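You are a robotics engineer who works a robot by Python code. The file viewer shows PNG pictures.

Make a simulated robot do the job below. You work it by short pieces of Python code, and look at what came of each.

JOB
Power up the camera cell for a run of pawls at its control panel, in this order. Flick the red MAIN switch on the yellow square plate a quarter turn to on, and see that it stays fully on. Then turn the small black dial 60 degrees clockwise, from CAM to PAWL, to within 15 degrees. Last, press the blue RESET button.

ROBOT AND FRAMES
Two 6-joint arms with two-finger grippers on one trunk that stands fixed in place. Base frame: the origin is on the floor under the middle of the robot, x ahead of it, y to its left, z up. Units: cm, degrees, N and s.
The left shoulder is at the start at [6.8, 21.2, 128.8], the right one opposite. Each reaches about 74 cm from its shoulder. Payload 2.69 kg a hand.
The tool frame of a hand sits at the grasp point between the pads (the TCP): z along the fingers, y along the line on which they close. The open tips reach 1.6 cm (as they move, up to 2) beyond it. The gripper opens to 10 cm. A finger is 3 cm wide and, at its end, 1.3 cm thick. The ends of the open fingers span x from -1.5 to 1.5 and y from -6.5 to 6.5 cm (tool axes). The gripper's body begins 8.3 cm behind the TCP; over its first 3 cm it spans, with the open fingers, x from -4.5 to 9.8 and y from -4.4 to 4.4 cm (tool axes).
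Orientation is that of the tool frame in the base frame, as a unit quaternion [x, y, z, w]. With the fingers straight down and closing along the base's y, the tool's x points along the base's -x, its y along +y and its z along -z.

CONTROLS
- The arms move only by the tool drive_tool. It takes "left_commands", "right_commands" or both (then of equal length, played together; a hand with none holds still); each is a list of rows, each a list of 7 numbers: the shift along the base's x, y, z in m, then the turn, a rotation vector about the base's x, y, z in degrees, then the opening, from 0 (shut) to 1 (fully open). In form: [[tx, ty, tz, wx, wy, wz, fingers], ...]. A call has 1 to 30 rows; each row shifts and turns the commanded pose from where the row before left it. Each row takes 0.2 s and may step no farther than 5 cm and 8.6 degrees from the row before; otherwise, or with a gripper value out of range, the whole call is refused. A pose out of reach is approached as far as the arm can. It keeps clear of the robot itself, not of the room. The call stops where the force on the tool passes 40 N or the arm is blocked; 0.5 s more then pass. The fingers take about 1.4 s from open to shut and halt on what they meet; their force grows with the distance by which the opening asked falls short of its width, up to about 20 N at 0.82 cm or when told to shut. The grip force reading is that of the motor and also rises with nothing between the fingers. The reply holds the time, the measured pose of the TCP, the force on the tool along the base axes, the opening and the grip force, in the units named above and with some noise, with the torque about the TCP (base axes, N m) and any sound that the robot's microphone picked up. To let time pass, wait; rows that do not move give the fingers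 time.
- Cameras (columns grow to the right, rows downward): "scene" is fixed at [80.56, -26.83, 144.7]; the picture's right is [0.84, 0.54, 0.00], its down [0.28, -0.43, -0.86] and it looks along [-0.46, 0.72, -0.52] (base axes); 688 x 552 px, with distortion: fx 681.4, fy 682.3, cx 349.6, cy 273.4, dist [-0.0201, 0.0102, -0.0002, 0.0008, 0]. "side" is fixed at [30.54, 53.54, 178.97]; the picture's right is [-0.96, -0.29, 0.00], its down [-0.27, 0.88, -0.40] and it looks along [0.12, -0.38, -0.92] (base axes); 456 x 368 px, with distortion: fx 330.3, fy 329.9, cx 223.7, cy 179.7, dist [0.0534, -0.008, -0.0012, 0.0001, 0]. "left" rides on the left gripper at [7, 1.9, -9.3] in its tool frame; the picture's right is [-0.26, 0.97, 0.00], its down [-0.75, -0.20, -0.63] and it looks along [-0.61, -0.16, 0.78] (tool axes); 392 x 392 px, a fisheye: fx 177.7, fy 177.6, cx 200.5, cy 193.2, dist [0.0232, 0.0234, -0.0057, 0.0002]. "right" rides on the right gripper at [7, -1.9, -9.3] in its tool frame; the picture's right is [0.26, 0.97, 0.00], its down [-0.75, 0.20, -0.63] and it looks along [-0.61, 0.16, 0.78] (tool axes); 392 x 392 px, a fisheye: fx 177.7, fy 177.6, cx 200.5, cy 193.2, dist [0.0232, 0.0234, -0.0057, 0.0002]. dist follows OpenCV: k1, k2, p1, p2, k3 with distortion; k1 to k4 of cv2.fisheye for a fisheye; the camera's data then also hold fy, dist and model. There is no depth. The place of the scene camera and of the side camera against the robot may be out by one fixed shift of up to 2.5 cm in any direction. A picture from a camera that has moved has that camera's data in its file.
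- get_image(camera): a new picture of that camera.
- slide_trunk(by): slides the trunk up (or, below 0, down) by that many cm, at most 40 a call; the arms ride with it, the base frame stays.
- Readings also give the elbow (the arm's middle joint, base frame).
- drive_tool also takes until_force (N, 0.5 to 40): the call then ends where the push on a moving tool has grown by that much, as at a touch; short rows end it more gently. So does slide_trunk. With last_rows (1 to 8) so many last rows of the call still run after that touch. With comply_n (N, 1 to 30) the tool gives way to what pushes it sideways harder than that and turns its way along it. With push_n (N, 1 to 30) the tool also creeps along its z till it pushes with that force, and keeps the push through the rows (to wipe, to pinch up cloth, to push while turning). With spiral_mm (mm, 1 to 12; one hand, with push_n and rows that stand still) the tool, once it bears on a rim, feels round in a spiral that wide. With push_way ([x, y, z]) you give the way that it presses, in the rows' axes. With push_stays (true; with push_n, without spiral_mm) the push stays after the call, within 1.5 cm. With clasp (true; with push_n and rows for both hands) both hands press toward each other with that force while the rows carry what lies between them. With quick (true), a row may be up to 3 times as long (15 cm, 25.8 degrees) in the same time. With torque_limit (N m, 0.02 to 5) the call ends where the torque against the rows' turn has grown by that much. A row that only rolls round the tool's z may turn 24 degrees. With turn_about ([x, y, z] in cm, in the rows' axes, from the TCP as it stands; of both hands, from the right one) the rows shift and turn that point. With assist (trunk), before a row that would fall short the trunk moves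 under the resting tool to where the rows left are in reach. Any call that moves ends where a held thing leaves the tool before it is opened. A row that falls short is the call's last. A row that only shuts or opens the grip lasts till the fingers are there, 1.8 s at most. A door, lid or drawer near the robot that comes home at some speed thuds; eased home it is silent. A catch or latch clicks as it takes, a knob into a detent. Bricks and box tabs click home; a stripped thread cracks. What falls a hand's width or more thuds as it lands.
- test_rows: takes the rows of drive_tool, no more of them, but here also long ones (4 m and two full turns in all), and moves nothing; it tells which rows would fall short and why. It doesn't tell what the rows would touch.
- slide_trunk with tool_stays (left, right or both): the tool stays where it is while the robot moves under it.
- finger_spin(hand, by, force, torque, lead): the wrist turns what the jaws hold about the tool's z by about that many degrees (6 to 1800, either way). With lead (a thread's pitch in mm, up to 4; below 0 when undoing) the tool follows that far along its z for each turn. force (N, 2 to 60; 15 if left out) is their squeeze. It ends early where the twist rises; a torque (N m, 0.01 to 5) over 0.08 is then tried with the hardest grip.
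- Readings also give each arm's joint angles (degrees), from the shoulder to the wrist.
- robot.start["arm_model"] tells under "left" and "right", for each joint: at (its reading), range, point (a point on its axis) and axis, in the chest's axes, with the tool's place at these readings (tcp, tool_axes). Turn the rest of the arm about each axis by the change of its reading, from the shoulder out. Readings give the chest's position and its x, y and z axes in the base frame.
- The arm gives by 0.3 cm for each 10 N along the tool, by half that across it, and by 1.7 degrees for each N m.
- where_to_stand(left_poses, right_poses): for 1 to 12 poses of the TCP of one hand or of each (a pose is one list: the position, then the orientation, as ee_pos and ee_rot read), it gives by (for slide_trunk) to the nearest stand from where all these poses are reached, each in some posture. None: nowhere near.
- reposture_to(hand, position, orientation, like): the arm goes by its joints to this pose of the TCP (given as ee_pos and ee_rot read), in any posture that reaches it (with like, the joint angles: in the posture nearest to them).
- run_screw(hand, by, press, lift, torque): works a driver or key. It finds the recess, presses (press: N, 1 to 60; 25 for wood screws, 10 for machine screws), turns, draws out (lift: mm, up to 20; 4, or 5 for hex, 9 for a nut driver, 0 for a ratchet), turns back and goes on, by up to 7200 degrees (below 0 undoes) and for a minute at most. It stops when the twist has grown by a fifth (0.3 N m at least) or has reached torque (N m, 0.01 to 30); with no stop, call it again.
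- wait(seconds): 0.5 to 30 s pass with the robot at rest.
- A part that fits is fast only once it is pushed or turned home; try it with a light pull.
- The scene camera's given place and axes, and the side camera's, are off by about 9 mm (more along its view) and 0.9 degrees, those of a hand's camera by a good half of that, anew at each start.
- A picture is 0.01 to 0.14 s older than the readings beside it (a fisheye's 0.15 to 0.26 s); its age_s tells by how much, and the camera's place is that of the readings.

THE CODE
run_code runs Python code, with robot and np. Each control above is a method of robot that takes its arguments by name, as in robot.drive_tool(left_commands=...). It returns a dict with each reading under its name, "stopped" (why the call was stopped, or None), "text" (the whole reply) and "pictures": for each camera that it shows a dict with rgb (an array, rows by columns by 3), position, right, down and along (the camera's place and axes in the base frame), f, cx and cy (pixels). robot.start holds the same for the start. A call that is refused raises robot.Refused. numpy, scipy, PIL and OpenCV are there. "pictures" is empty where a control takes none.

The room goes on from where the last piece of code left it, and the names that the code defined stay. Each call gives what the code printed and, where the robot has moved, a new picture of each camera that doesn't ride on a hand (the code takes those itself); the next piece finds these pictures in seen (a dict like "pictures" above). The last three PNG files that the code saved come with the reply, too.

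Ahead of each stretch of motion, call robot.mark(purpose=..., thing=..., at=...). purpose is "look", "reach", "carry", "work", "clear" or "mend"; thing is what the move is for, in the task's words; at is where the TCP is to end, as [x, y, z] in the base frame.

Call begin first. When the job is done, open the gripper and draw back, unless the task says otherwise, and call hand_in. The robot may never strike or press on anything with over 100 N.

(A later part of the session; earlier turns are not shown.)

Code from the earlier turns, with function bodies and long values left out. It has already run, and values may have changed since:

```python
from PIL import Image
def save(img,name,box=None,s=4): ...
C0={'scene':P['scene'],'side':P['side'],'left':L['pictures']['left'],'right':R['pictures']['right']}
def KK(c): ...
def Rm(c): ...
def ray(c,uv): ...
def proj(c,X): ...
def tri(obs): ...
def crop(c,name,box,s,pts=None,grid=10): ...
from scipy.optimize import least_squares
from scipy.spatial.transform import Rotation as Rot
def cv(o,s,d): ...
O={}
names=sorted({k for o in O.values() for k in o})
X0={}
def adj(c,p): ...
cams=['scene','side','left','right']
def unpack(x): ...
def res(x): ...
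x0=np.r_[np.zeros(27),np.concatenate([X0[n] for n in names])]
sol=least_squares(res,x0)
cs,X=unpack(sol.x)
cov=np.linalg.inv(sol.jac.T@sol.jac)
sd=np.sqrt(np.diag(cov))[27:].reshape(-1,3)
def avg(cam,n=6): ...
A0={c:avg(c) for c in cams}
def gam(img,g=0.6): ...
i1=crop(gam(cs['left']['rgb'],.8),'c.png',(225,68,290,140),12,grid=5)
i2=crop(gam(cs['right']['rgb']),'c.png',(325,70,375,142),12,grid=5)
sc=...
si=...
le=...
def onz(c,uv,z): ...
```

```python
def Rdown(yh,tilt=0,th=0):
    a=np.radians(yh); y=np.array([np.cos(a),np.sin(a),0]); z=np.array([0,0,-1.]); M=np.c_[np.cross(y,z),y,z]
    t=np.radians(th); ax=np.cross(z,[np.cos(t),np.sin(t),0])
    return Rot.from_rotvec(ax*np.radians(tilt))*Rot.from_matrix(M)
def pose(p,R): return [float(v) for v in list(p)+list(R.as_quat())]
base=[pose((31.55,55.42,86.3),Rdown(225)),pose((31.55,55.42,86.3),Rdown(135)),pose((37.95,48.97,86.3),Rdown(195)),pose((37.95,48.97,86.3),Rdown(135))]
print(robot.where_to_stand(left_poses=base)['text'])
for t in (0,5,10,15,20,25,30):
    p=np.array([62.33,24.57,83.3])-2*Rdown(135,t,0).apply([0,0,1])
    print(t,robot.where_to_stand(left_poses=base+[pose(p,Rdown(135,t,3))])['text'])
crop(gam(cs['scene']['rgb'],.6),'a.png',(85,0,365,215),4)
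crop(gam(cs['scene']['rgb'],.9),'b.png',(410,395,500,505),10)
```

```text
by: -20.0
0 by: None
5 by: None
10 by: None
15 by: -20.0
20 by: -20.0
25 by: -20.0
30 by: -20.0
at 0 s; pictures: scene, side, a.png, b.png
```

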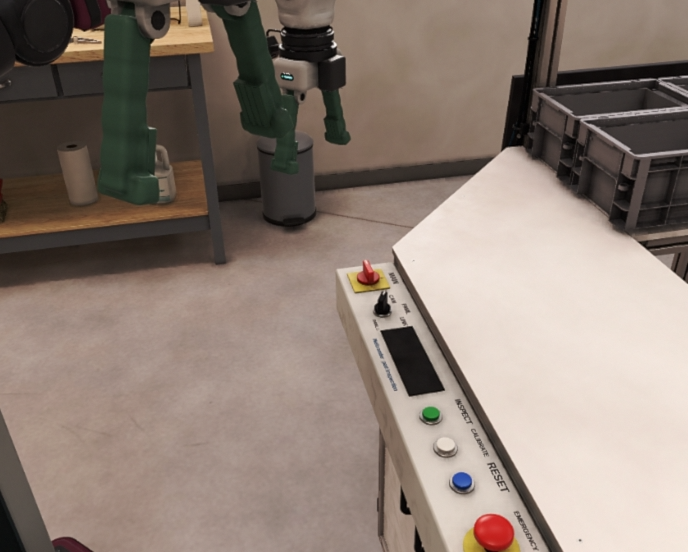

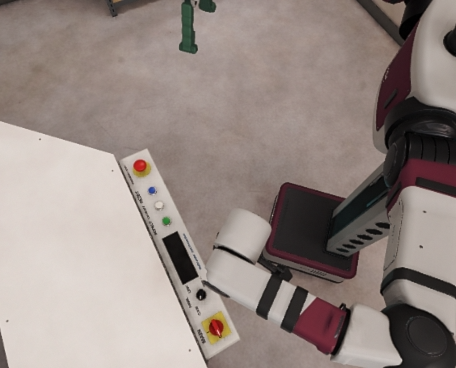

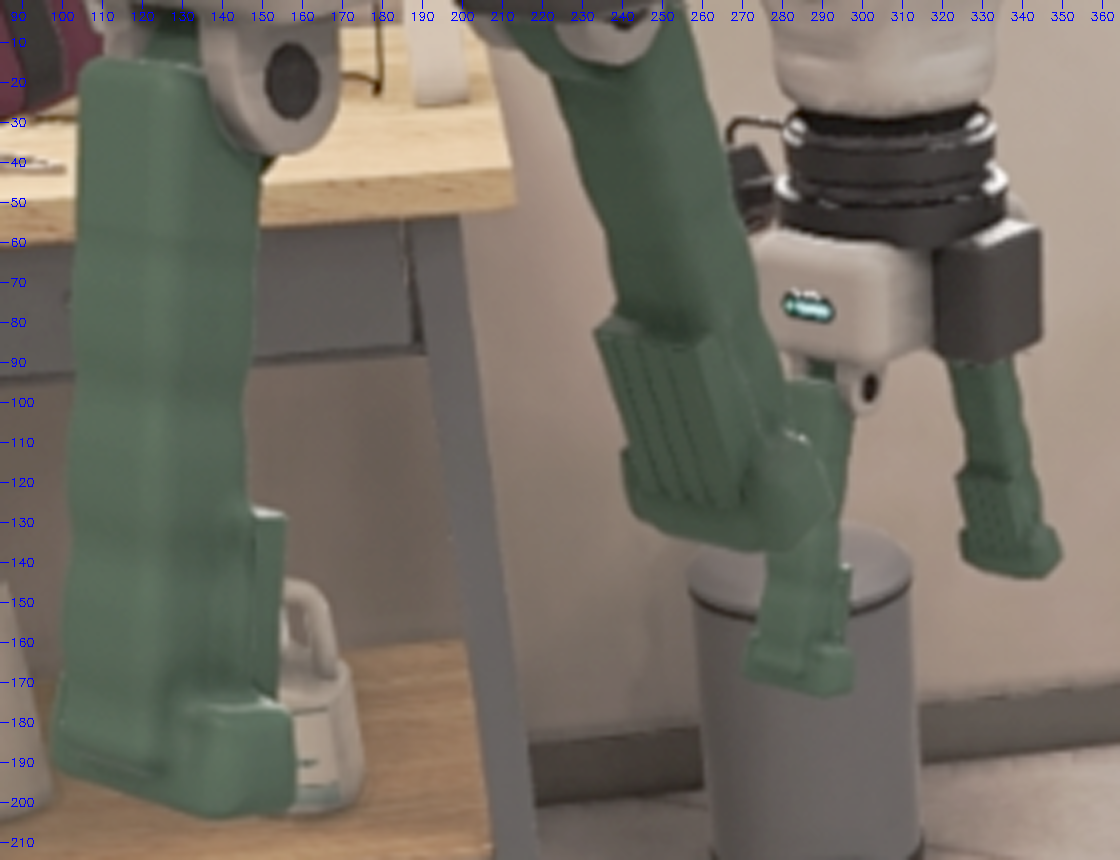

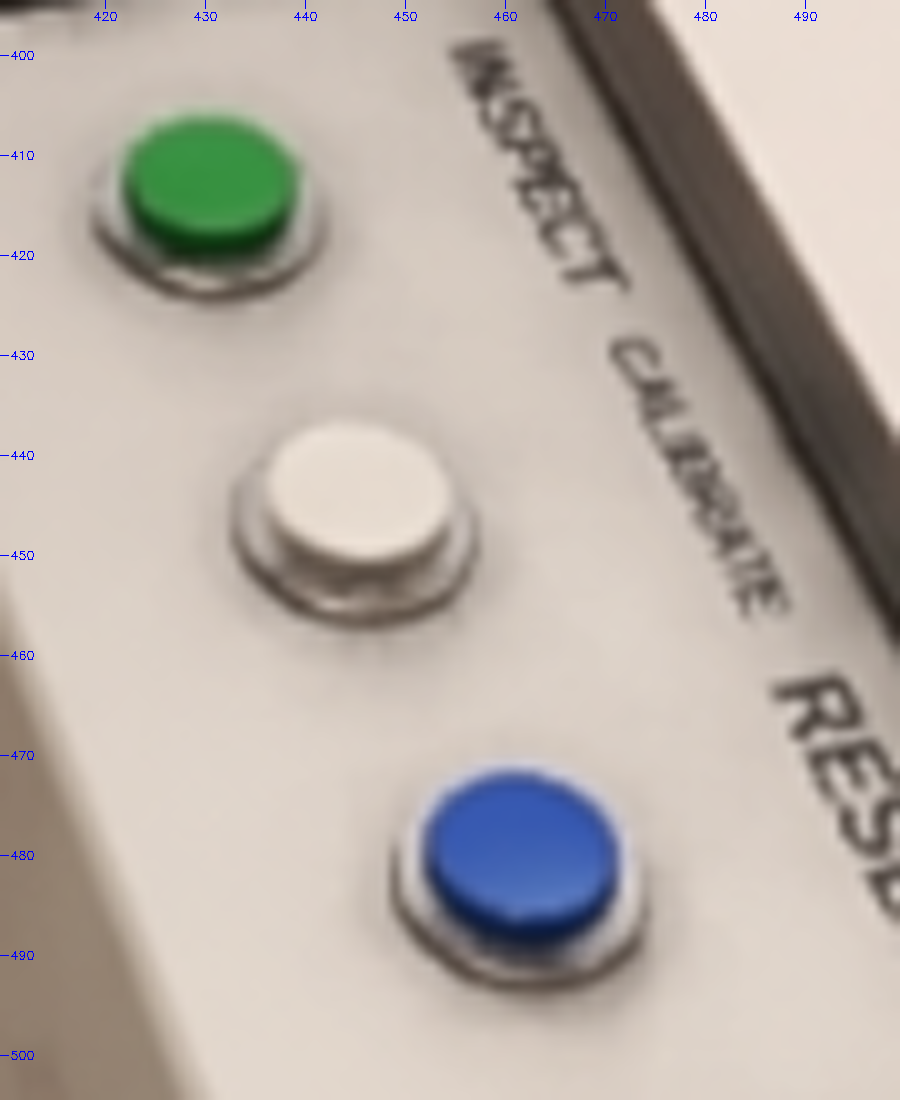

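```python
AM=robot.start['arm_model']['left']
def fk(q):
    Rr=Rot.identity(); t=np.zeros(3); pts=[]
    for i in range(7):
        ax=np.array(AM['axis'][i]); p=np.array(AM['point'][i]); pts.append(Rr.apply(p)+t)
        Ri=Rot.from_rotvec(ax*np.radians(q[i]-AM['at'][i]))
        t=t+Rr.apply(p-Ri.apply(p)); Rr=Rr*Ri
    return Rr.apply(AM['tcp'])+t, Rr*Rot.from_matrix(np.array(AM['tool_axes']).T), pts
def ik(p,R,q0,cz):
    idx=[0,1,3,4,5,6]
    def f(x):
        q=np.zeros(7); q[idx]=x; a,b,_=fk(q); return np.r_[a+[0,0,cz]-p,(b*R.inv()).as_rotvec()*20]
    s=least_squares(f,np.array(q0)[idx]); q=np.zeros(7); q[idx]=s.x; return q,np.sqrt(2*s.cost)
for dz in(-17,-20):
    cz=128.77+dz; q=np.array(AM['at']); print(dz)
    seq=[((31.55,55.42,94),Rdown(150)),((31.55,55.42,94),Rdown(225)),((31.55,55.42,86.3),Rdown(225)),((31.55,55.42,86.3),Rdown(135)),((37.95,48.97,86.3),Rdown(195)),((37.95,48.97,86.3),Rdown(135))]
    for yh,t in((135,20),(135,15),(90,15),(90,12),(90,10),(180,15)):
        seq.append((np.array([62.33,24.57,83.3])-2*Rdown(yh,t,3).apply([0,0,1]),Rdown(yh,t,3)))
    for p,Rr in seq:
        q,e=ik(np.array(p),Rr,q,cz); print(np.round(p,1),q.round(0),round(e,2),(fk(q)[2][3]+[0,0,cz]).round(0))
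```

```text
-17
[31.6 55.4 94. ] [ -11.  101.    0.   72.  -76.   83. -142.] 0.0 [  9.  50. 117.]
[31.6 55.4 94. ] [-11. 101.   0.  72. -76.  83. -67.] 0.0 [  9.  50. 117.]
[31.6 55.4 86.3] [ -5.  86.   0.  71. -93.  84. -66.] 0.0 [  9.  50. 109.]
[31.6 55.4 86.3] [  -5.   86.    0.   71.  -93.   84. -156.] 0.0 [  9.  50. 109.]
[38.  49.  86.3] [  15.   72.    0.   75. -111.   99.  -85.] 0.0 [ 14.  48. 104.]
[38.  49.  86.3] [  15.   72.    0.   75. -111.   99. -145.] 0.0 [ 14.  48. 104.]
[61.6 24.5 85.2] [  50.   26.    0.   61. -158.   92. -133.] 0.0 [32. 30. 98.]
[61.8 24.5 85.2] [  55.   25.    0.   53. -158.   93. -135.] 0.0 [ 33.  29. 100.]
[61.8 24.5 85.2] [  55.   25.    0.   53. -158.   93. -180.] 0.0 [ 33.  29. 100.]
[61.9 24.5 85.3] [  58.   25.    0.   46. -158.   93. -181.] 0.0 [ 34.  29. 102.]
[62.  24.6 85.3] [  60.   25.    0.   41. -159.   93. -182.] 0.0 [ 35.  28. 103.]
[61.8 24.5 85.2] [  55.   25.    0.   52. -158.   93.  -90.] 0.0 [ 33.  29. 100.]
-20
[31.6 55.4 94. ] [ -16.  108.    0.   70.  -68.   82. -144.] 0.21 [  9.  49. 117.]
[31.6 55.4 94. ] [-16. 108.   0.  70. -68.  82. -69.] 0.21 [  9.  49. 117.]
[31.6 55.4 86.3] [-55. 123.   0.  74. -35.  51. -82.] 0.0 [ 13.  47. 120.]
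[31.6 55.4 86.3] [ -55.  123.    0.   74.  -35.   51. -172.] 0.0 [ 13.  47. 120.]
[38.  49.  86.3] [ -61.  140.    0.   79.  -20.   44. -110.] 0.0 [ 20.  42. 122.]
[38.  49.  86.3] [ -61.  140.    0.   79.  -20.   44. -170.] 0.0 [ 20.  42. 122.]
[61.6 24.5 85.2] [ -73.  189.    0.   61.   31.   32. -165.] 0.0 [ 33.  23. 117.]
[61.8 24.5 85.2] [ -79.  189.    0.   44.   23.   46. -156.] 0.0 [ 34.  24. 114.]
[61.8 24.5 85.2] [ -79.  189.    0.   44.   23.   46. -201.] 0.0 [ 34.  24. 114.]
[61.9 24.5 85.3] [ -86.  189.    0.   28.   21.   58. -196.] 0.0 [ 34.  25. 111.]
[62.  24.6 85.3] [ -91.  189.    0.   17.   20.   64. -194.] 0.4 [ 34.  25. 109.]
[61.8 24.5 85.2] [ -79.  189.    0.   44.   23.   46. -111.] 0.0 [ 34.  24. 114.]
at 0 s; pictures: none, as the robot has not moved
```

```python
robot.mark(purpose='reach',thing='red MAIN switch',at=[31.55,55.42,86.4])
r=robot.slide_trunk(by=-17); print(r['text'])
L1=avg('left'); R1=avg('right')
crop(L1,'a.png',(0,0,392,392),3,pts=proj(L1,np.array([X[n] for n in names])),grid=20)
crop(R1,'b.png',(0,0,392,392),3,pts=proj(R1,np.array([X[n] for n in names])),grid=20)
```

```text
time_s: 2.5
left_ee_pos: [31.65, 42.19, 93.99]
left_ee_rot: [-0.001, 1.0, 0.0, 0.001]
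left_contact_force: [0.3, -0.2, 0.5]
left_wrist_torque: [0.01, -0.03, 0.0]
left_opening: 10.02
left_grip_force: 0.0
left_joint angles: [-6.1, 101.9, 0.0, 102.8, -79.6, 81.8, -169.1]
left_elbow: [9.31, 49.28, 117.21]
right_ee_pos: [52.7, 2.12, 112.22]
right_ee_rot: [0.0, 1.0, 0.0, 0.0]
right_contact_force: [-0.2, 0.6, -0.5]
right_wrist_torque: [0.02, -0.01, -0.05]
right_opening: 9.96
right_grip_force: 0.0
right_joint angles: [111.3, 5.0, 0.0, 10.6, -156.3, 115.9, -157.0]
right_elbow: [33.78, -10.73, 124.67]
trunk travel left (down, up): [-67.5, 26.5]
chest position: [-0.07, 0.11, 111.92]
chest axes: [[1.0, 0.0001, 0.0], [-0.0001, 1.0, -0.0002], [0.0, 0.0002, 1.0]]
at 3 s; pictures: scene, side, a.png, b.png
```

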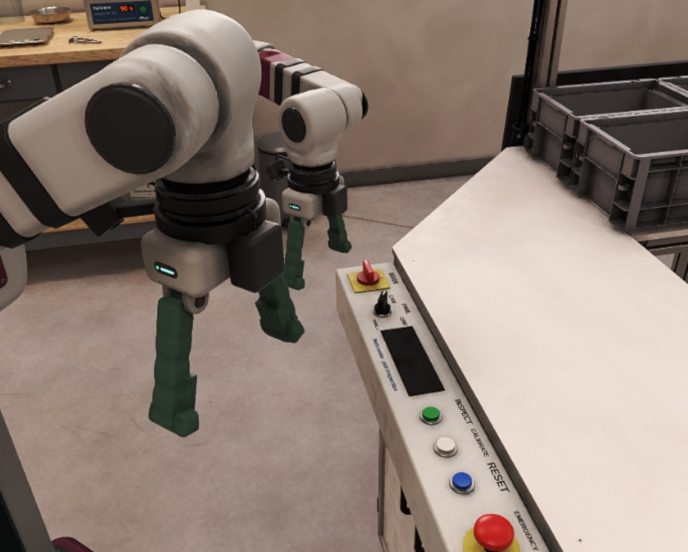

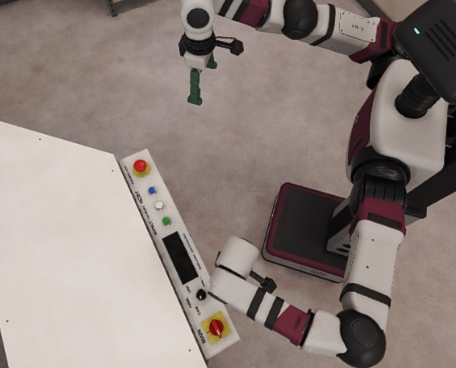

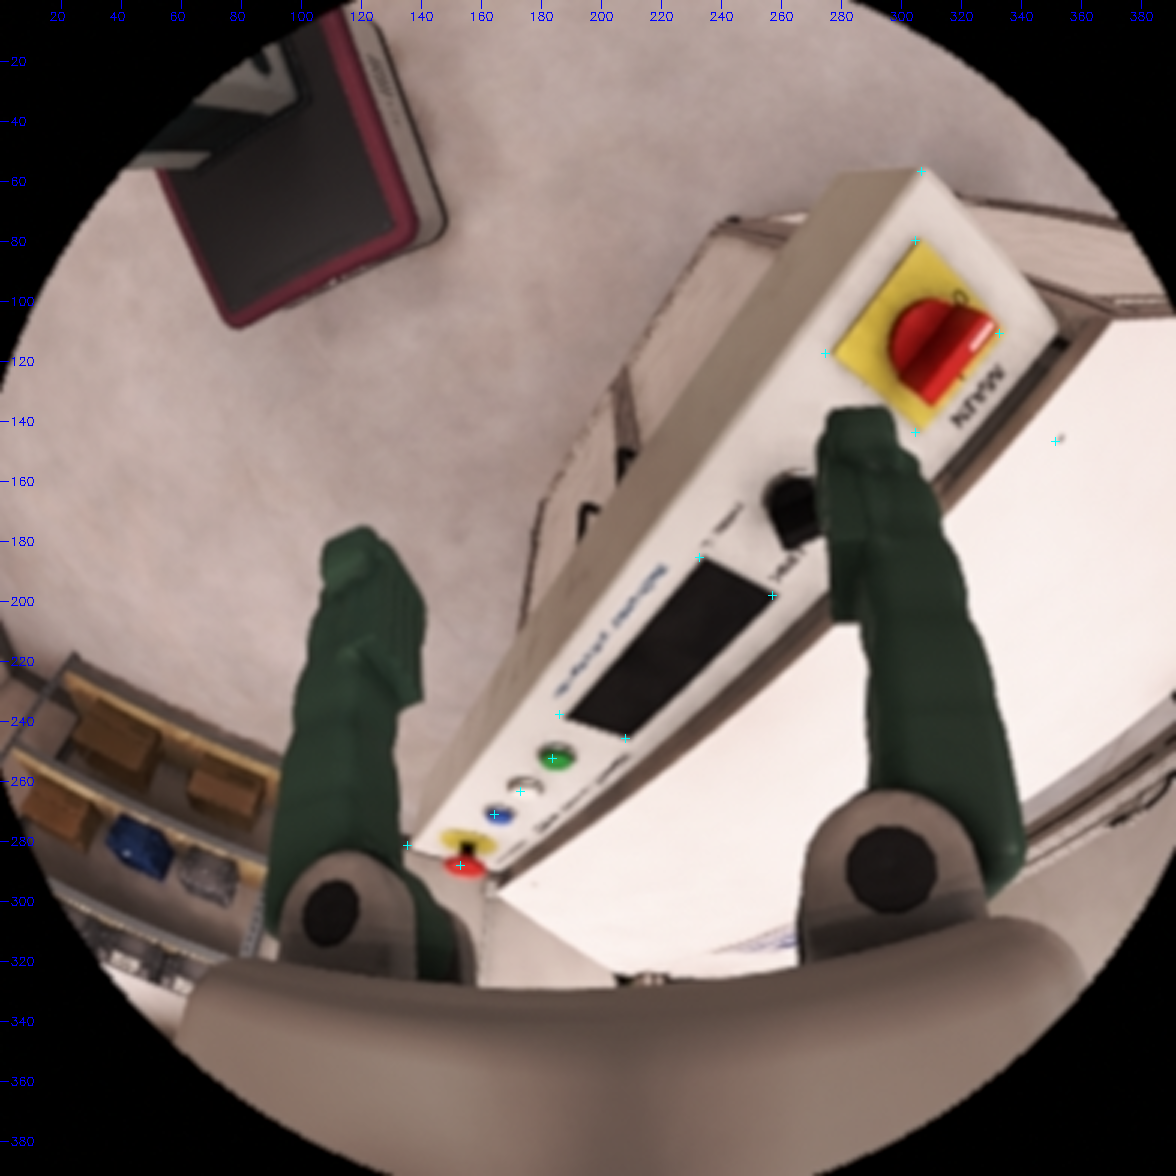

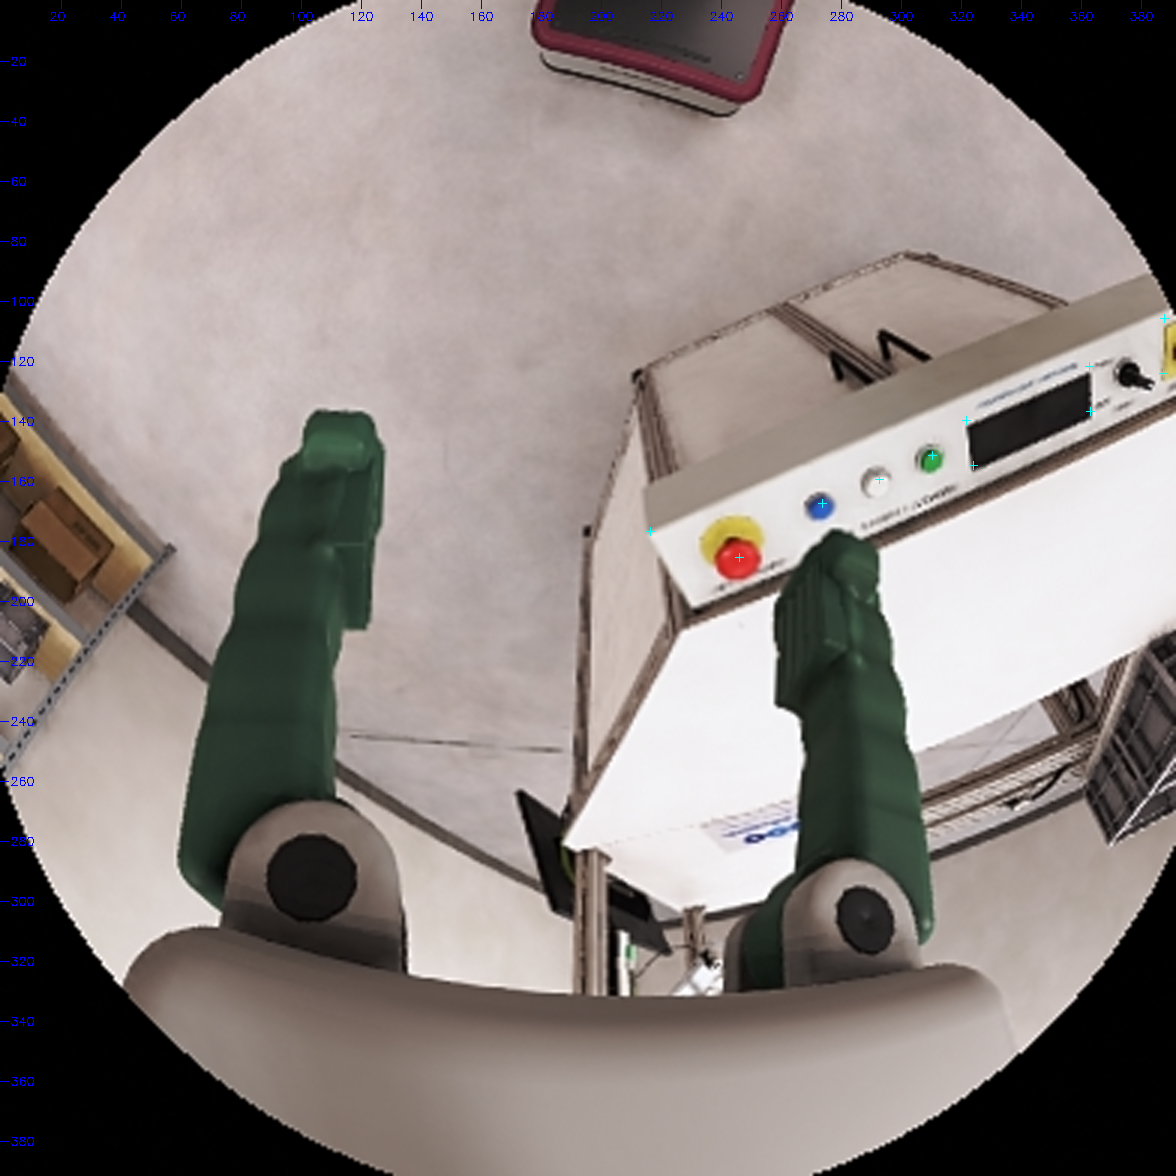

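```python
def cur(r): return np.array(r['left_ee_pos']),Rot.from_quat(r['left_ee_rot'])
def rows_from(ps,Rs,gs):
    rows=[]
    for i in range(1,len(ps)):
        rows.append([float(v) for v in np.r_[(ps[i]-ps[i-1])/100,np.degrees((Rs[i]*Rs[i-1].inv()).as_rotvec()),gs[i]]])
    return rows
def ss(t): t=np.clip(t,0,1); return t*t*(3-2*t)
def trap(n,k=2):
    v=np.ones(n)
    for i in range(k): v[i]=v[-1-i]=(i+1)/(k+1)
    return np.r_[0,np.cumsum(v)/v.sum()]
p0,R0=cur(r); n=18; s=trap(n); t=np.linspace(0,1,n+1)
tgt=np.array([31.55,55.42,90.3])
ps=[np.r_[p0[:2]+(tgt-p0)[:2]*ss(ti/0.9),p0[2]+(tgt-p0)[2]*ss((ti-.4)/.6)] for ti in t]
err=(R0*Rdown(90).inv()).as_rotvec()
Rs=[Rot.from_rotvec(err*(1-si))*Rdown(90+135*si) for si in s]
gs=1-0.62*ss(t/0.7)
rows=rows_from(ps,Rs,gs); print(np.abs(np.array(rows)).max(0))
tr=robot.test_rows(left_commands=rows); print(tr['text'])
```

```text
[9.22491866e-05 1.22045674e-02 5.10859625e-03 1.52929184e-02
 7.14887722e-03 8.43033789e+00 9.88904086e-01]
left hand would fall short: row 4, 6, 8 (row 4: the arm can't take that pose from this posture; short by 0.7 cm and 6.0 degrees; another posture of the arm reaches the last pose; with assist the robot looks for a place from which the rows are in reach)
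at 3 s; pictures: scene, side
```

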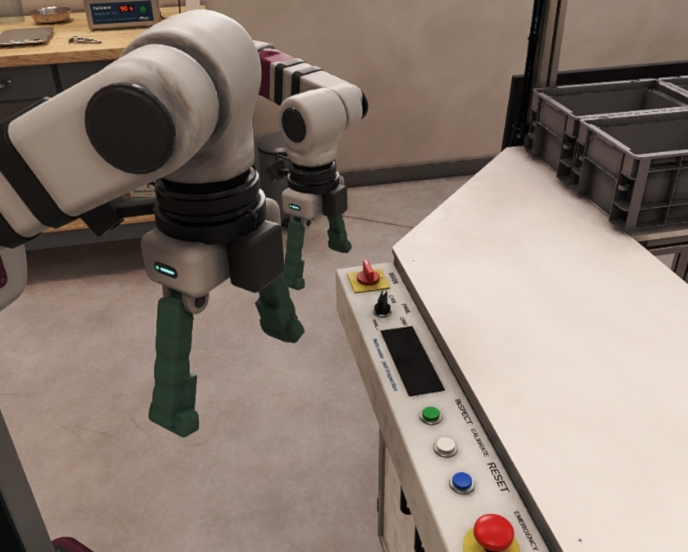

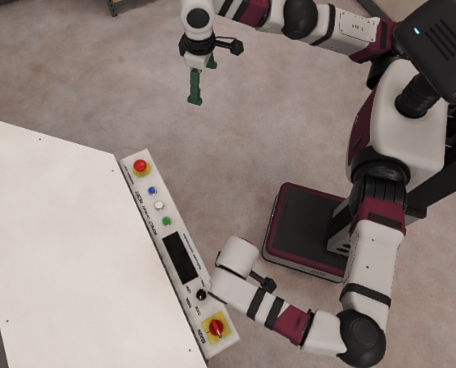

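```python
cz=111.92
def jac_s(q):
    idx=[0,1,3,4,5,6]; a,b,_=fk(q); J=[]
    for i in idx:
        q2=np.array(q,float); q2[i]+=0.01; a2,b2,_=fk(q2); J.append(np.r_[(a2-a),(b2*b.inv()).as_rotvec()*20]/np.radians(.01))
    return np.linalg.svd(np.array(J))[1][-1]
def simulate(ps,Rs,q,step=1):
    for i,(p,Rr) in enumerate(zip(ps,Rs)):
        q,e=ik(np.array(p),Rr,q,cz)
        if i%step==0 or i==len(ps)-1: print(i,np.round(p,1),q.round(0),round(e,2),round(jac_s(q),2))
simulate(ps,Rs,r['left_joint angles'])
ps2=[np.r_[p0[:2]+(tgt-p0)[:2]*ss((ti-0.05)/0.95),p0[2]+(tgt-p0)[2]*ss(ti/.45)] for ti in t]
simulate(ps2,Rs,r['left_joint angles'])
rows2=rows_from(ps2,Rs,gs); print(robot.test_rows(left_commands=rows2)['text'])
```

```text
0 [31.6 42.2 94. ] [  -6.  101.    0.  103.  -80.   82. -169.] 0.0 1.21
1 [31.6 42.3 94. ] [  -7.  102.    0.  102.  -80.   81. -167.] 0.0 1.09
2 [31.6 42.7 94. ] [  -9.  104.    0.  102.  -78.   78. -163.] 0.0 0.65
3 [31.6 43.4 94. ] [ -13.  107.    0.  100.  -75.   75. -157.] 0.06 0.0
4 [31.6 44.2 94. ] [ -14.  107.    0.   98.  -74.   75. -151.] 0.18 0.0
5 [31.6 45.2 94. ] [ -14.  107.    0.   96.  -74.   75. -145.] 0.29 0.0
6 [31.6 46.3 94. ] [ -15.  107.    0.   93.  -73.   75. -139.] 0.38 0.0
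7 [31.6 47.5 94. ] [ -16.  107.    0.   91.  -72.   75. -133.] 0.43 0.0
8 [31.6 48.7 93.9] [ -17.  107.    0.   88.  -71.   75. -128.] 0.43 0.0
9 [31.6 49.9 93.7] [ -19.  107.    0.   85.  -70.   74. -123.] 0.35 0.0
10 [31.6 51.1 93.4] [ -20.  107.    0.   83.  -69.   73. -117.] 0.2 0.0
11 [31.6 52.2 92.9] [ -20.  106.    0.   81.  -70.   74. -111.] 0.0 0.35
12 [31.6 53.2 92.5] [ -14.  100.    0.   78.  -77.   79. -103.] 0.0 1.65
13 [31.6 54.1 91.9] [-11.  98.   0.  76. -80.  82. -96.] 0.0 2.29
14 [31.6 54.8 91.4] [ -9.  96.   0.  74. -82.  83. -89.] 0.0 2.73
15 [31.6 55.2 91. ] [ -8.  94.   0.  72. -84.  84. -82.] 0.0 3.04
16 [31.6 55.4 90.6] [ -7.  93.   0.  72. -85.  84. -74.] 0.0 3.22
17 [31.6 55.4 90.4] [ -7.  93.   0.  72. -85.  84. -68.] 0.0 3.32
18 [31.6 55.4 90.3] [ -7.  92.   0.  72. -85.  84. -65.] 0.0 3.35
0 [31.6 42.2 94. ] [  -6.  101.    0.  103.  -80.   82. -169.] 0.0 1.21
1 [31.6 42.2 93.8] [  -6.  101.    0.  103.  -81.   82. -166.] 0.0 1.35
2 [31.6 42.3 93.4] [  -5.   99.    0.  102.  -82.   83. -161.] 0.0 1.58
3 [31.6 42.7 92.8] [  -6.   98.    0.  102.  -83.   83. -153.] 0.0 1.8
4 [31.6 43.3 92.2] [  -6.   97.    0.  101.  -84.   82. -146.] 0.0 2.01
5 [31.6 44.1 91.5] [  -7.   97.    0.   99.  -84.   82. -139.] 0.0 2.2
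6 [31.6 45.  90.9] [  -8.   96.    0.   97.  -85.   81. -133.] 0.0 2.36
7 [31.6 46.  90.5] [  -9.   96.    0.   95.  -85.   81. -127.] 0.0 2.45
8 [31.6 47.1 90.3] [ -10.   96.    0.   93.  -84.   80. -121.] 0.0 2.45
9 [31.6 48.3 90.3] [ -11.   97.    0.   90.  -83.   79. -116.] 0.0 2.39
10 [31.6 49.4 90.3] [ -12.   97.    0.   87.  -82.   79. -110.] 0.0 2.42
11 [31.6 50.6 90.3] [ -12.   96.    0.   85.  -82.   79. -105.] 0.0 2.51
12 [31.6 51.7 90.3] [-11.  96.   0.  82. -82.  80. -99.] 0.0 2.66
13 [31.6 52.7 90.3] [-11.  95.   0.  79. -83.  81. -93.] 0.0 2.83
14 [31.6 53.6 90.3] [-10.  94.   0.  77. -84.  82. -86.] 0.0 2.99
15 [31.6 54.3 90.3] [ -9.  94.   0.  75. -84.  83. -80.] 0.0 3.14
16 [31.6 54.9 90.3] [ -8.  93.   0.  73. -85.  84. -73.] 0.0 3.26
17 [31.6 55.3 90.3] [ -7.  93.   0.  72. -85.  84. -68.] 0.0 3.33
18 [31.6 55.4 90.3] [ -7.  92.   0.  72. -85.  84. -65.] 0.0 3.35
every row is in reach
at 3 s; pictures: scene, side
```

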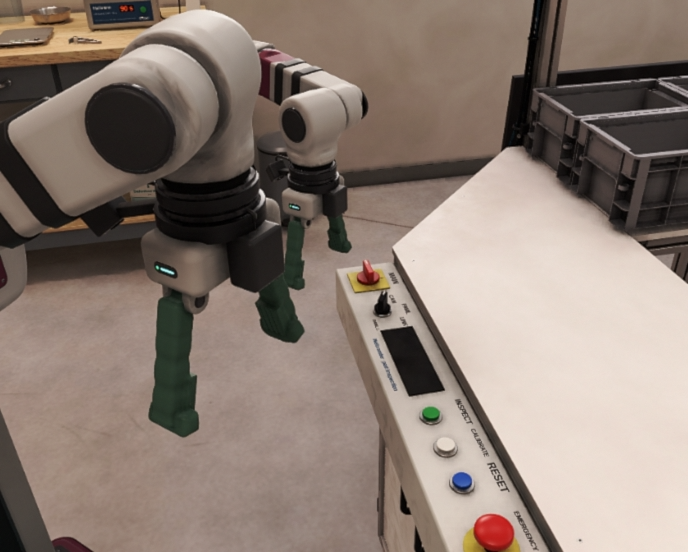

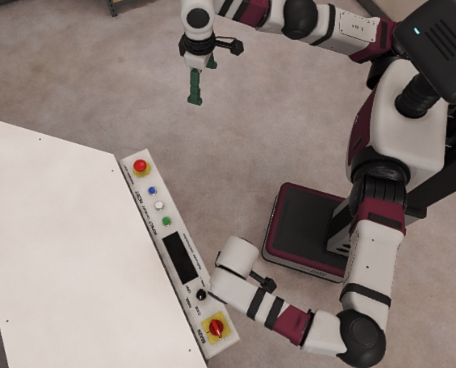

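```python
r=robot.drive_tool(left_commands=rows2); print(r['text'])
L2=avg('left'); S2=avg('scene')
crop(L2,'a.png',(100,60,320,280),5,pts=proj(L2,np.array([X[n] for n in names+['mw','mt','mdisc','dw','dt']])),grid=10)
crop(gam(S2['rgb'],.7),'b.png',(310,170,430,330),7)
```

```text
time_s: 6.7
left_ee_pos: [31.53, 55.41, 90.38]
left_ee_rot: [0.924, -0.383, 0.002, 0.002]
left_contact_force: [0.2, -0.2, -0.1]
left_wrist_torque: [0.0, -0.01, -0.02]
left_opening: 3.85
left_grip_force: 0.1
left_joint angles: [-7.7, 93.2, 0.0, 71.7, -84.2, 84.1, -65.8]
left_elbow: [8.57, 50.11, 113.35]
right_ee_pos: [52.79, 2.11, 112.19]
right_ee_rot: [0.0, 1.0, 0.0, 0.0]
right_contact_force: [-0.5, 0.6, -0.9]
right_wrist_torque: [0.0, -0.03, -0.03]
right_opening: 9.96
right_grip_force: 0.1
right_joint angles: [112.2, 5.0, 0.0, 8.8, -156.3, 114.9, -157.4]
right_elbow: [33.89, -10.55, 125.16]
left joints allow a turn about the tool's z of: [100.0, -230.0]
trunk travel left (down, up): [-67.5, 26.5]
chest position: [0.06, -0.08, 111.89]
chest axes: [[1.0, 0.0, -0.0002], [0.0, 1.0, -0.0003], [0.0002, 0.0003, 1.0]]
at 7 s; pictures: scene, side, a.png, b.png
```

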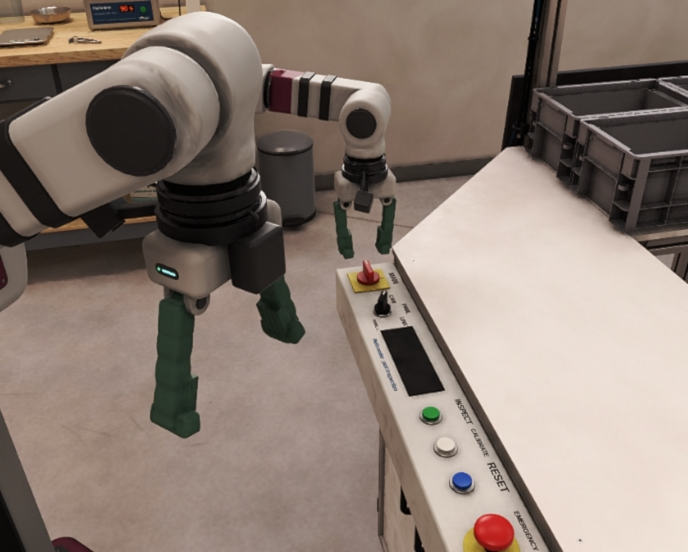

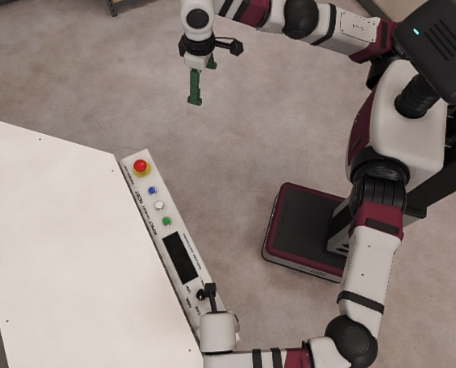

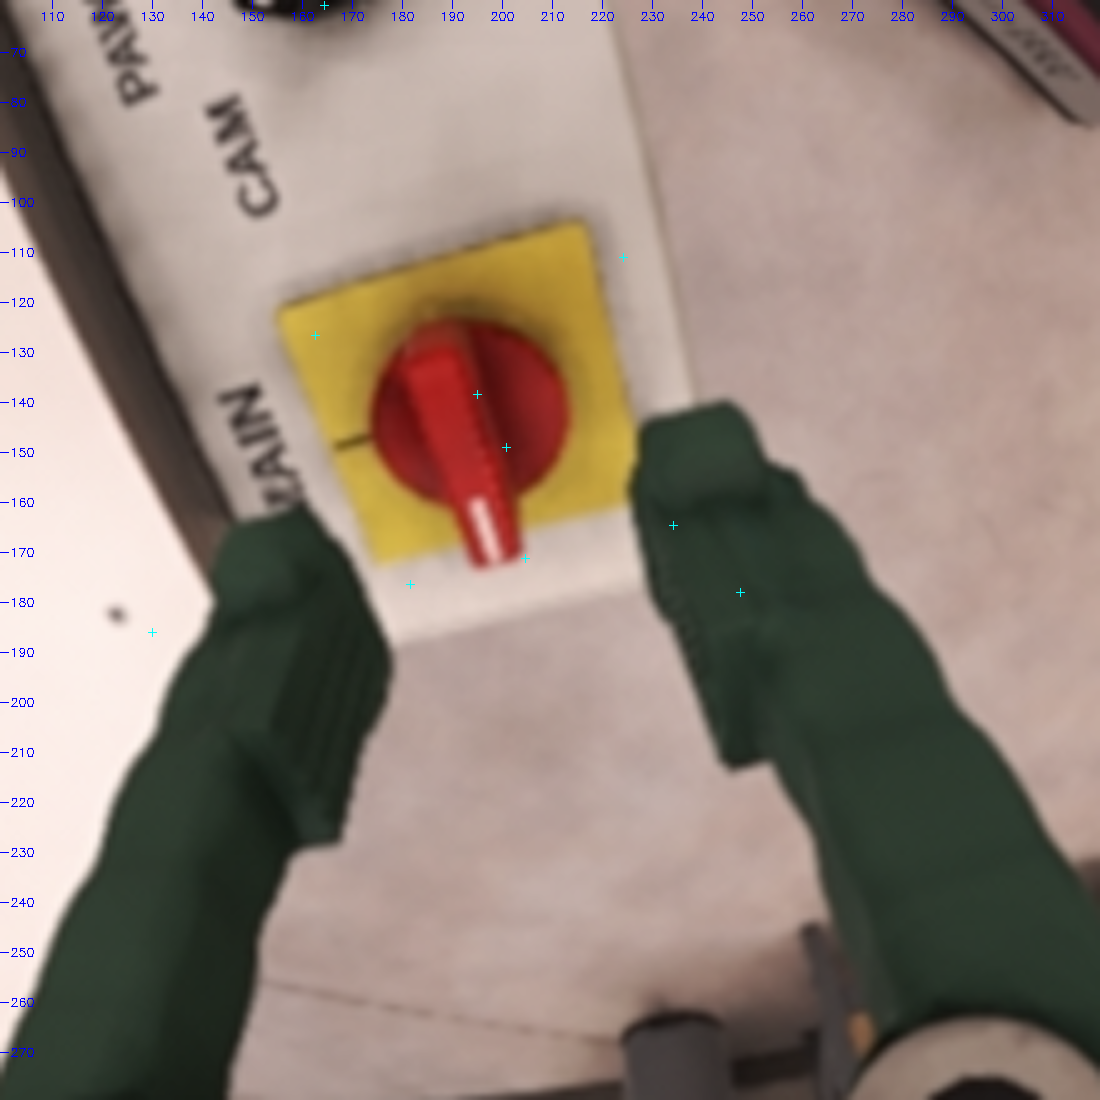

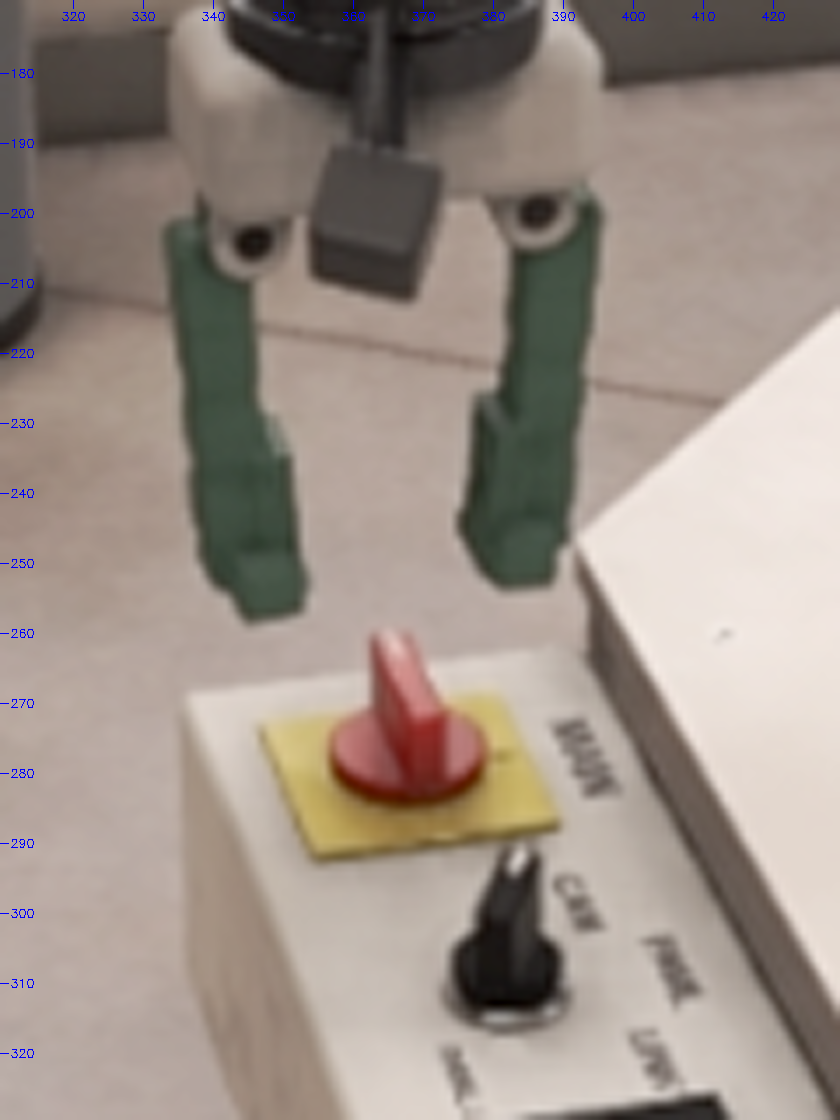

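```python
crop(gam(L2['rgb'],.7),'a.png',(100,10,250,200),6,grid=10)
crop(gam(L1['rgb'],.8),'b.png',(175,50,365,255),6,grid=10)
crop(gam(R1['rgb'],.8),'c.png',(205,100,392,210),6,grid=10)
```

```text
at 7 s; pictures: a.png, b.png, c.png
```

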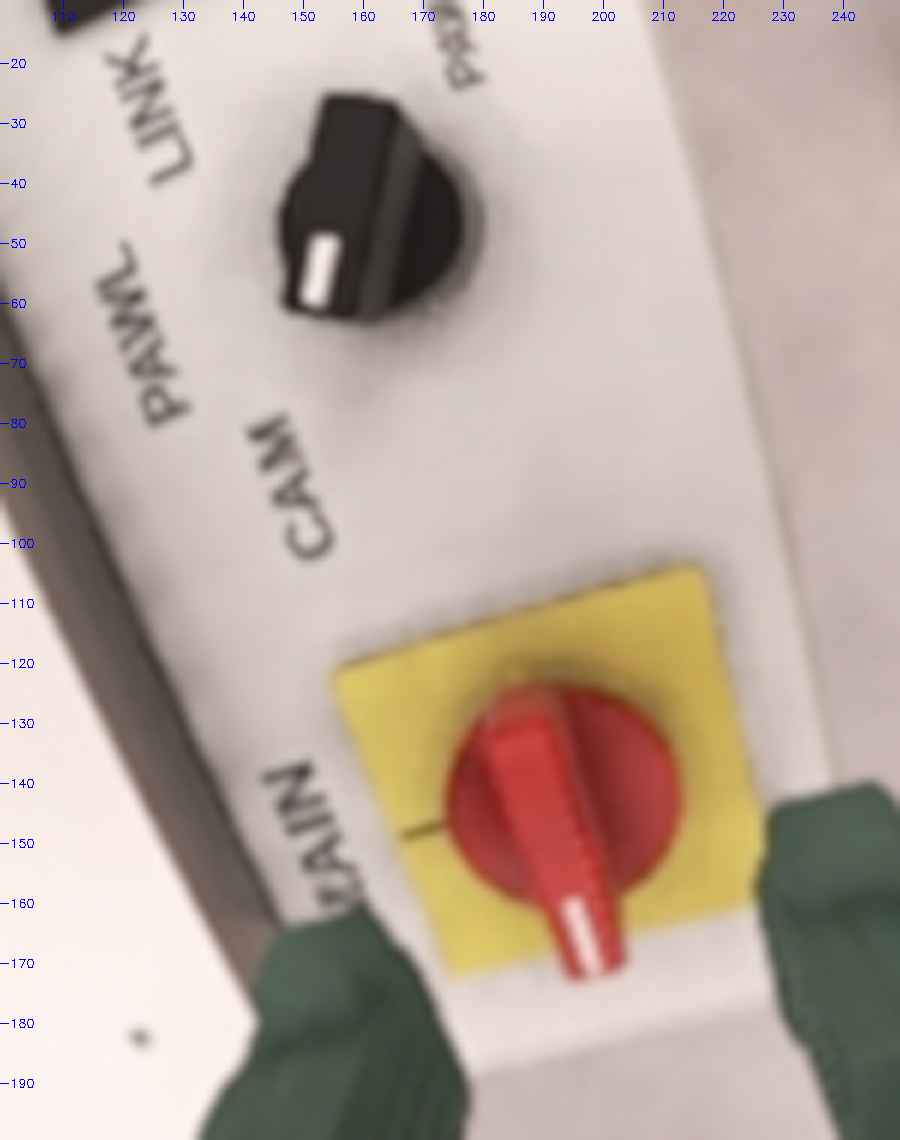

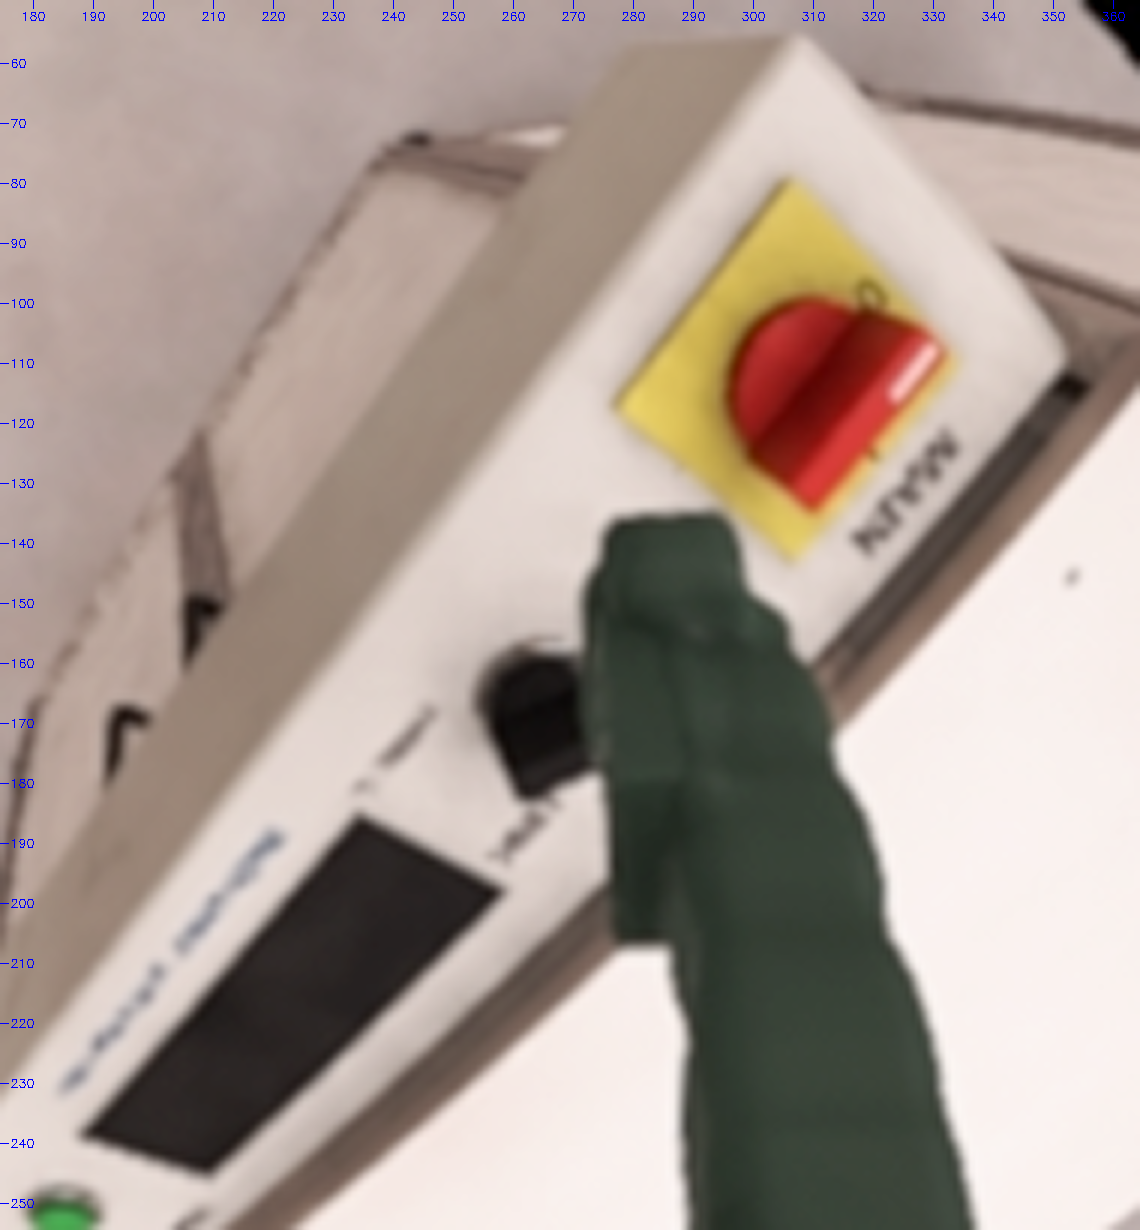

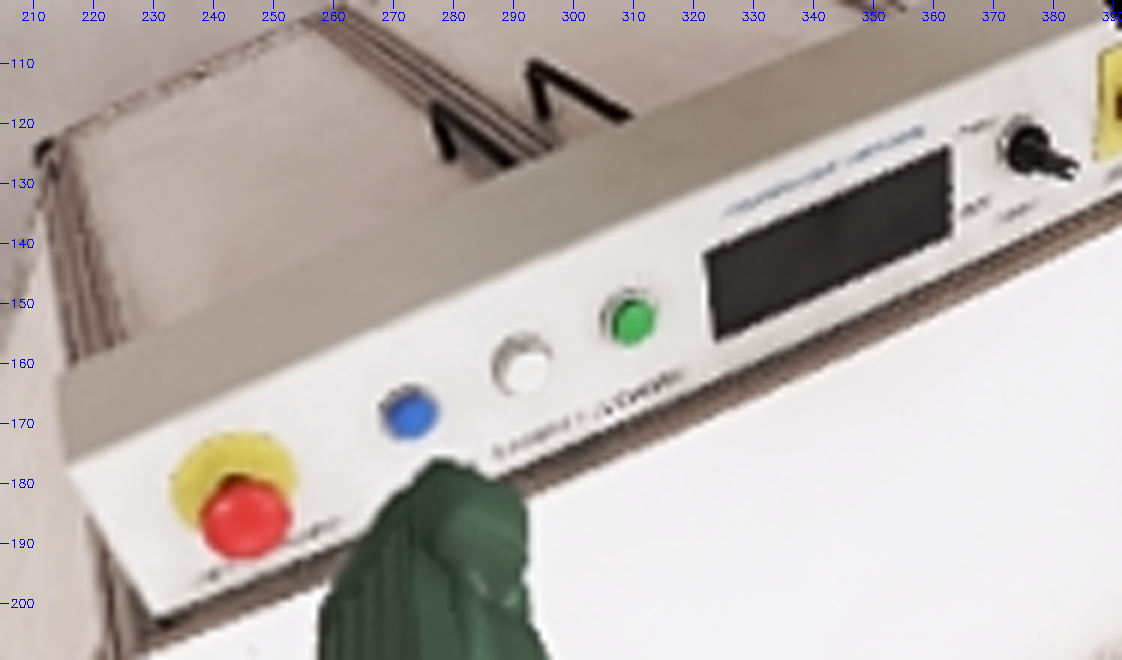

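```python
V={}  # view -> (camera name, raw cam data, observations)
for c in cams: V[c]=[c,C0[c],dict(O[c])]
for c,d in(('scene',sc),('side',si),('left',le)):
    for n in('mw','dw','mdisc','cam','pawl','link','mt','dt'):
        if n in d: V[c][2][n]=d[n]
V['L2']=['left',L2,cv((100,10),6,dict(y3=(331,670),y4=(702,563),y2=(450,980),dot=(140,1038),mw=(582,937),dw=(320,271),s2=(57,41),mdisc=(565,797),mt=(520,722),dt=(362,98),cam=(292,488),pawl=(140,338)))]
V['L1']=['left',L1,cv((175,50),6,dict(y1=(791,175),y3=(795,565),y4=(612,408),dot=(1072,576),mw=(914,373),s1=(359,813),s2=(507,891),s3=(209,1177),s4=(78,1135),c1=(798,30),mt=(800,506)))]
V['R1']=['right',R1,cv((205,100),6,dict(s1=(949,145),s2=(953,236),s3=(715,343),s4=(704,253),g=(633,321),w=(525,368),b=(412,413),e=(246,520),c2=(68,465)))]
loose={'mt':2.5,'dt':2.5,'cam':2,'pawl':2,'link':2,'mdisc':1.5,'c1':2,'c2':2}
def BA(V,Xi,verbose=True):
    cnt={}
    for v in V.values():
        for n in v[2]: cnt[n]=cnt.get(n,0)+1
    nm=[n for n in sorted(cnt) if cnt[n]>1]; vs=list(V); hv=[v for v in vs if V[v][0] in('left','right')]
    off=27+6*len(hv)
    def un(x):
        out={}
        for v in vs:
            c=V[v][0]; i=cams.index(c); p=x[6*i:6*i+6].copy()
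            if v in hv: j=27+6*hv.index(v); p=p+x[j:j+6]
            out[v]=adj(V[v][1],p)
            if i<2: out[v]['position']=out[v]['position']+x[24:27]
        return out,dict(zip(nm,x[off:].reshape(-1,3)))
    def rs(x):
        out,Y=un(x); r=[]
        for v in vs:
            ns=[n for n in V[v][2] if n in Y]
            e=proj(out[v],np.array([Y[n] for n in ns]))-np.array([V[v][2][n] for n in ns])
            r+=list((e/np.array([[0.4*loose.get(n,1)] for n in ns])).ravel())
        for i in range(4):
            s=1 if i<2 else .55
            r+=list(x[6*i:6*i+3]/(np.array([.5,.5,.8])*s))+list(x[6*i+3:6*i+6]/(.55*s))
        r+=list(x[24:27]/1.2)+list((x[27:off].reshape(-1,6)/np.array([.04]*3+[.08]*3)).ravel())
        return np.array(r)
    x0=np.r_[np.zeros(off),np.concatenate([Xi[n] if n in Xi else tri([(v[1],v[2][n]) for v in V.values() if n in v[2]])[0] for n in nm])]
    so=least_squares(rs,x0,loss='soft_l1',f_scale=2); out,Y=un(so.x)
    sd=np.sqrt(np.diag(np.linalg.inv(so.jac.T@so.jac)))[off:].reshape(-1,3)
    if verbose:
        print(so.cost,len(so.fun),so.x[:24].reshape(4,6).round(2),so.x[24:27].round(2))
        for n,s in zip(nm,sd): print(n,Y[n].round(2),s.round(2))
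    return out,Y,so.x[:27]
cv2_,Y,cal=BA(V,X)
print('plate centre',np.mean([Y[k] for k in('y1','y2','y3','y4')],0))
def fix(c,name):
    i=cams.index(name); d=adj(c,cal[6*i:6*i+6])
    if i<2: d['position']=d['position']+cal[24:27]
    return d
p,Rr=cur(r)
tips=np.array([p+Rr.apply([x,y,2.0]) for x in(-1.5,1.5) for y in(-3.2,-1.92,1.92,3.2)])
crop(gam(S2['rgb'],.7),'b.png',(320,215,410,300),10,pts=proj(fix(S2,'scene'),tips))
crop(gam(L2['rgb'],.7),'a.png',(120,100,280,240),6,pts=proj(fix(L2,'left'),tips))
```

```text
33.502256942046245 281 [[ 0.13  0.39  0.53  0.25 -0.22 -0.73]
 [ 0.07 -0.08 -0.67  0.3  -0.11  0.17]
 [ 0.2   0.41  0.28  0.1   0.14 -0.37]
 [ 0.26 -0.05  0.16  0.4  -0.13  0.35]] [ 0.26  0.31 -0.99]
b [62.67 24.87 83.66] [0.17 0.16 0.36]
c1 [25.21 56.36 83.12] [0.09 0.14 0.39]
c2 [70.04 11.43 82.82] [0.32 0.24 0.5 ]
cam [37.95 53.18 83.34] [0.09 0.09 0.37]
dot [36.76 62.35 85.39] [0.08 0.11 0.34]
dt [38.71 47.99 86.24] [0.09 0.08 0.36]
dw [38.15 49.98 86.43] [0.07 0.06 0.33]
e [68.7  18.85 85.78] [0.2  0.19 0.36]
g [54.93 32.66 83.78] [0.13 0.13 0.35]
link [42.29 48.87 83.21] [0.15 0.19 0.39]
mdisc [32.06 55.46 84.33] [0.07 0.09 0.36]
mt [33.45 53.99 86.48] [0.08 0.1  0.36]
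mw [31.17 56.42 86.43] [0.06 0.07 0.34]
pawl [41.03 52.01 83.31] [0.1  0.09 0.36]
s1 [40.65 44.8  83.43] [0.08 0.07 0.34]
s2 [44.11 48.28 83.43] [0.08 0.08 0.33]
s3 [54.37 37.97 83.37] [0.12 0.12 0.34]
s4 [50.9  34.51 83.31] [0.12 0.11 0.34]
w [58.79 28.74 83.87] [0.15 0.16 0.36]
y1 [27.89 55.61 83.57] [0.06 0.08 0.35]
y2 [32.08 59.73 83.66] [0.07 0.1  0.35]
y3 [36.21 55.51 83.62] [0.07 0.07 0.34]
y4 [32.02 51.36 83.6 ] [0.05 0.05 0.34]
plate centre [32.0512471  55.55354654 83.60880648]
at 7 s; pictures: b.png, a.png
```

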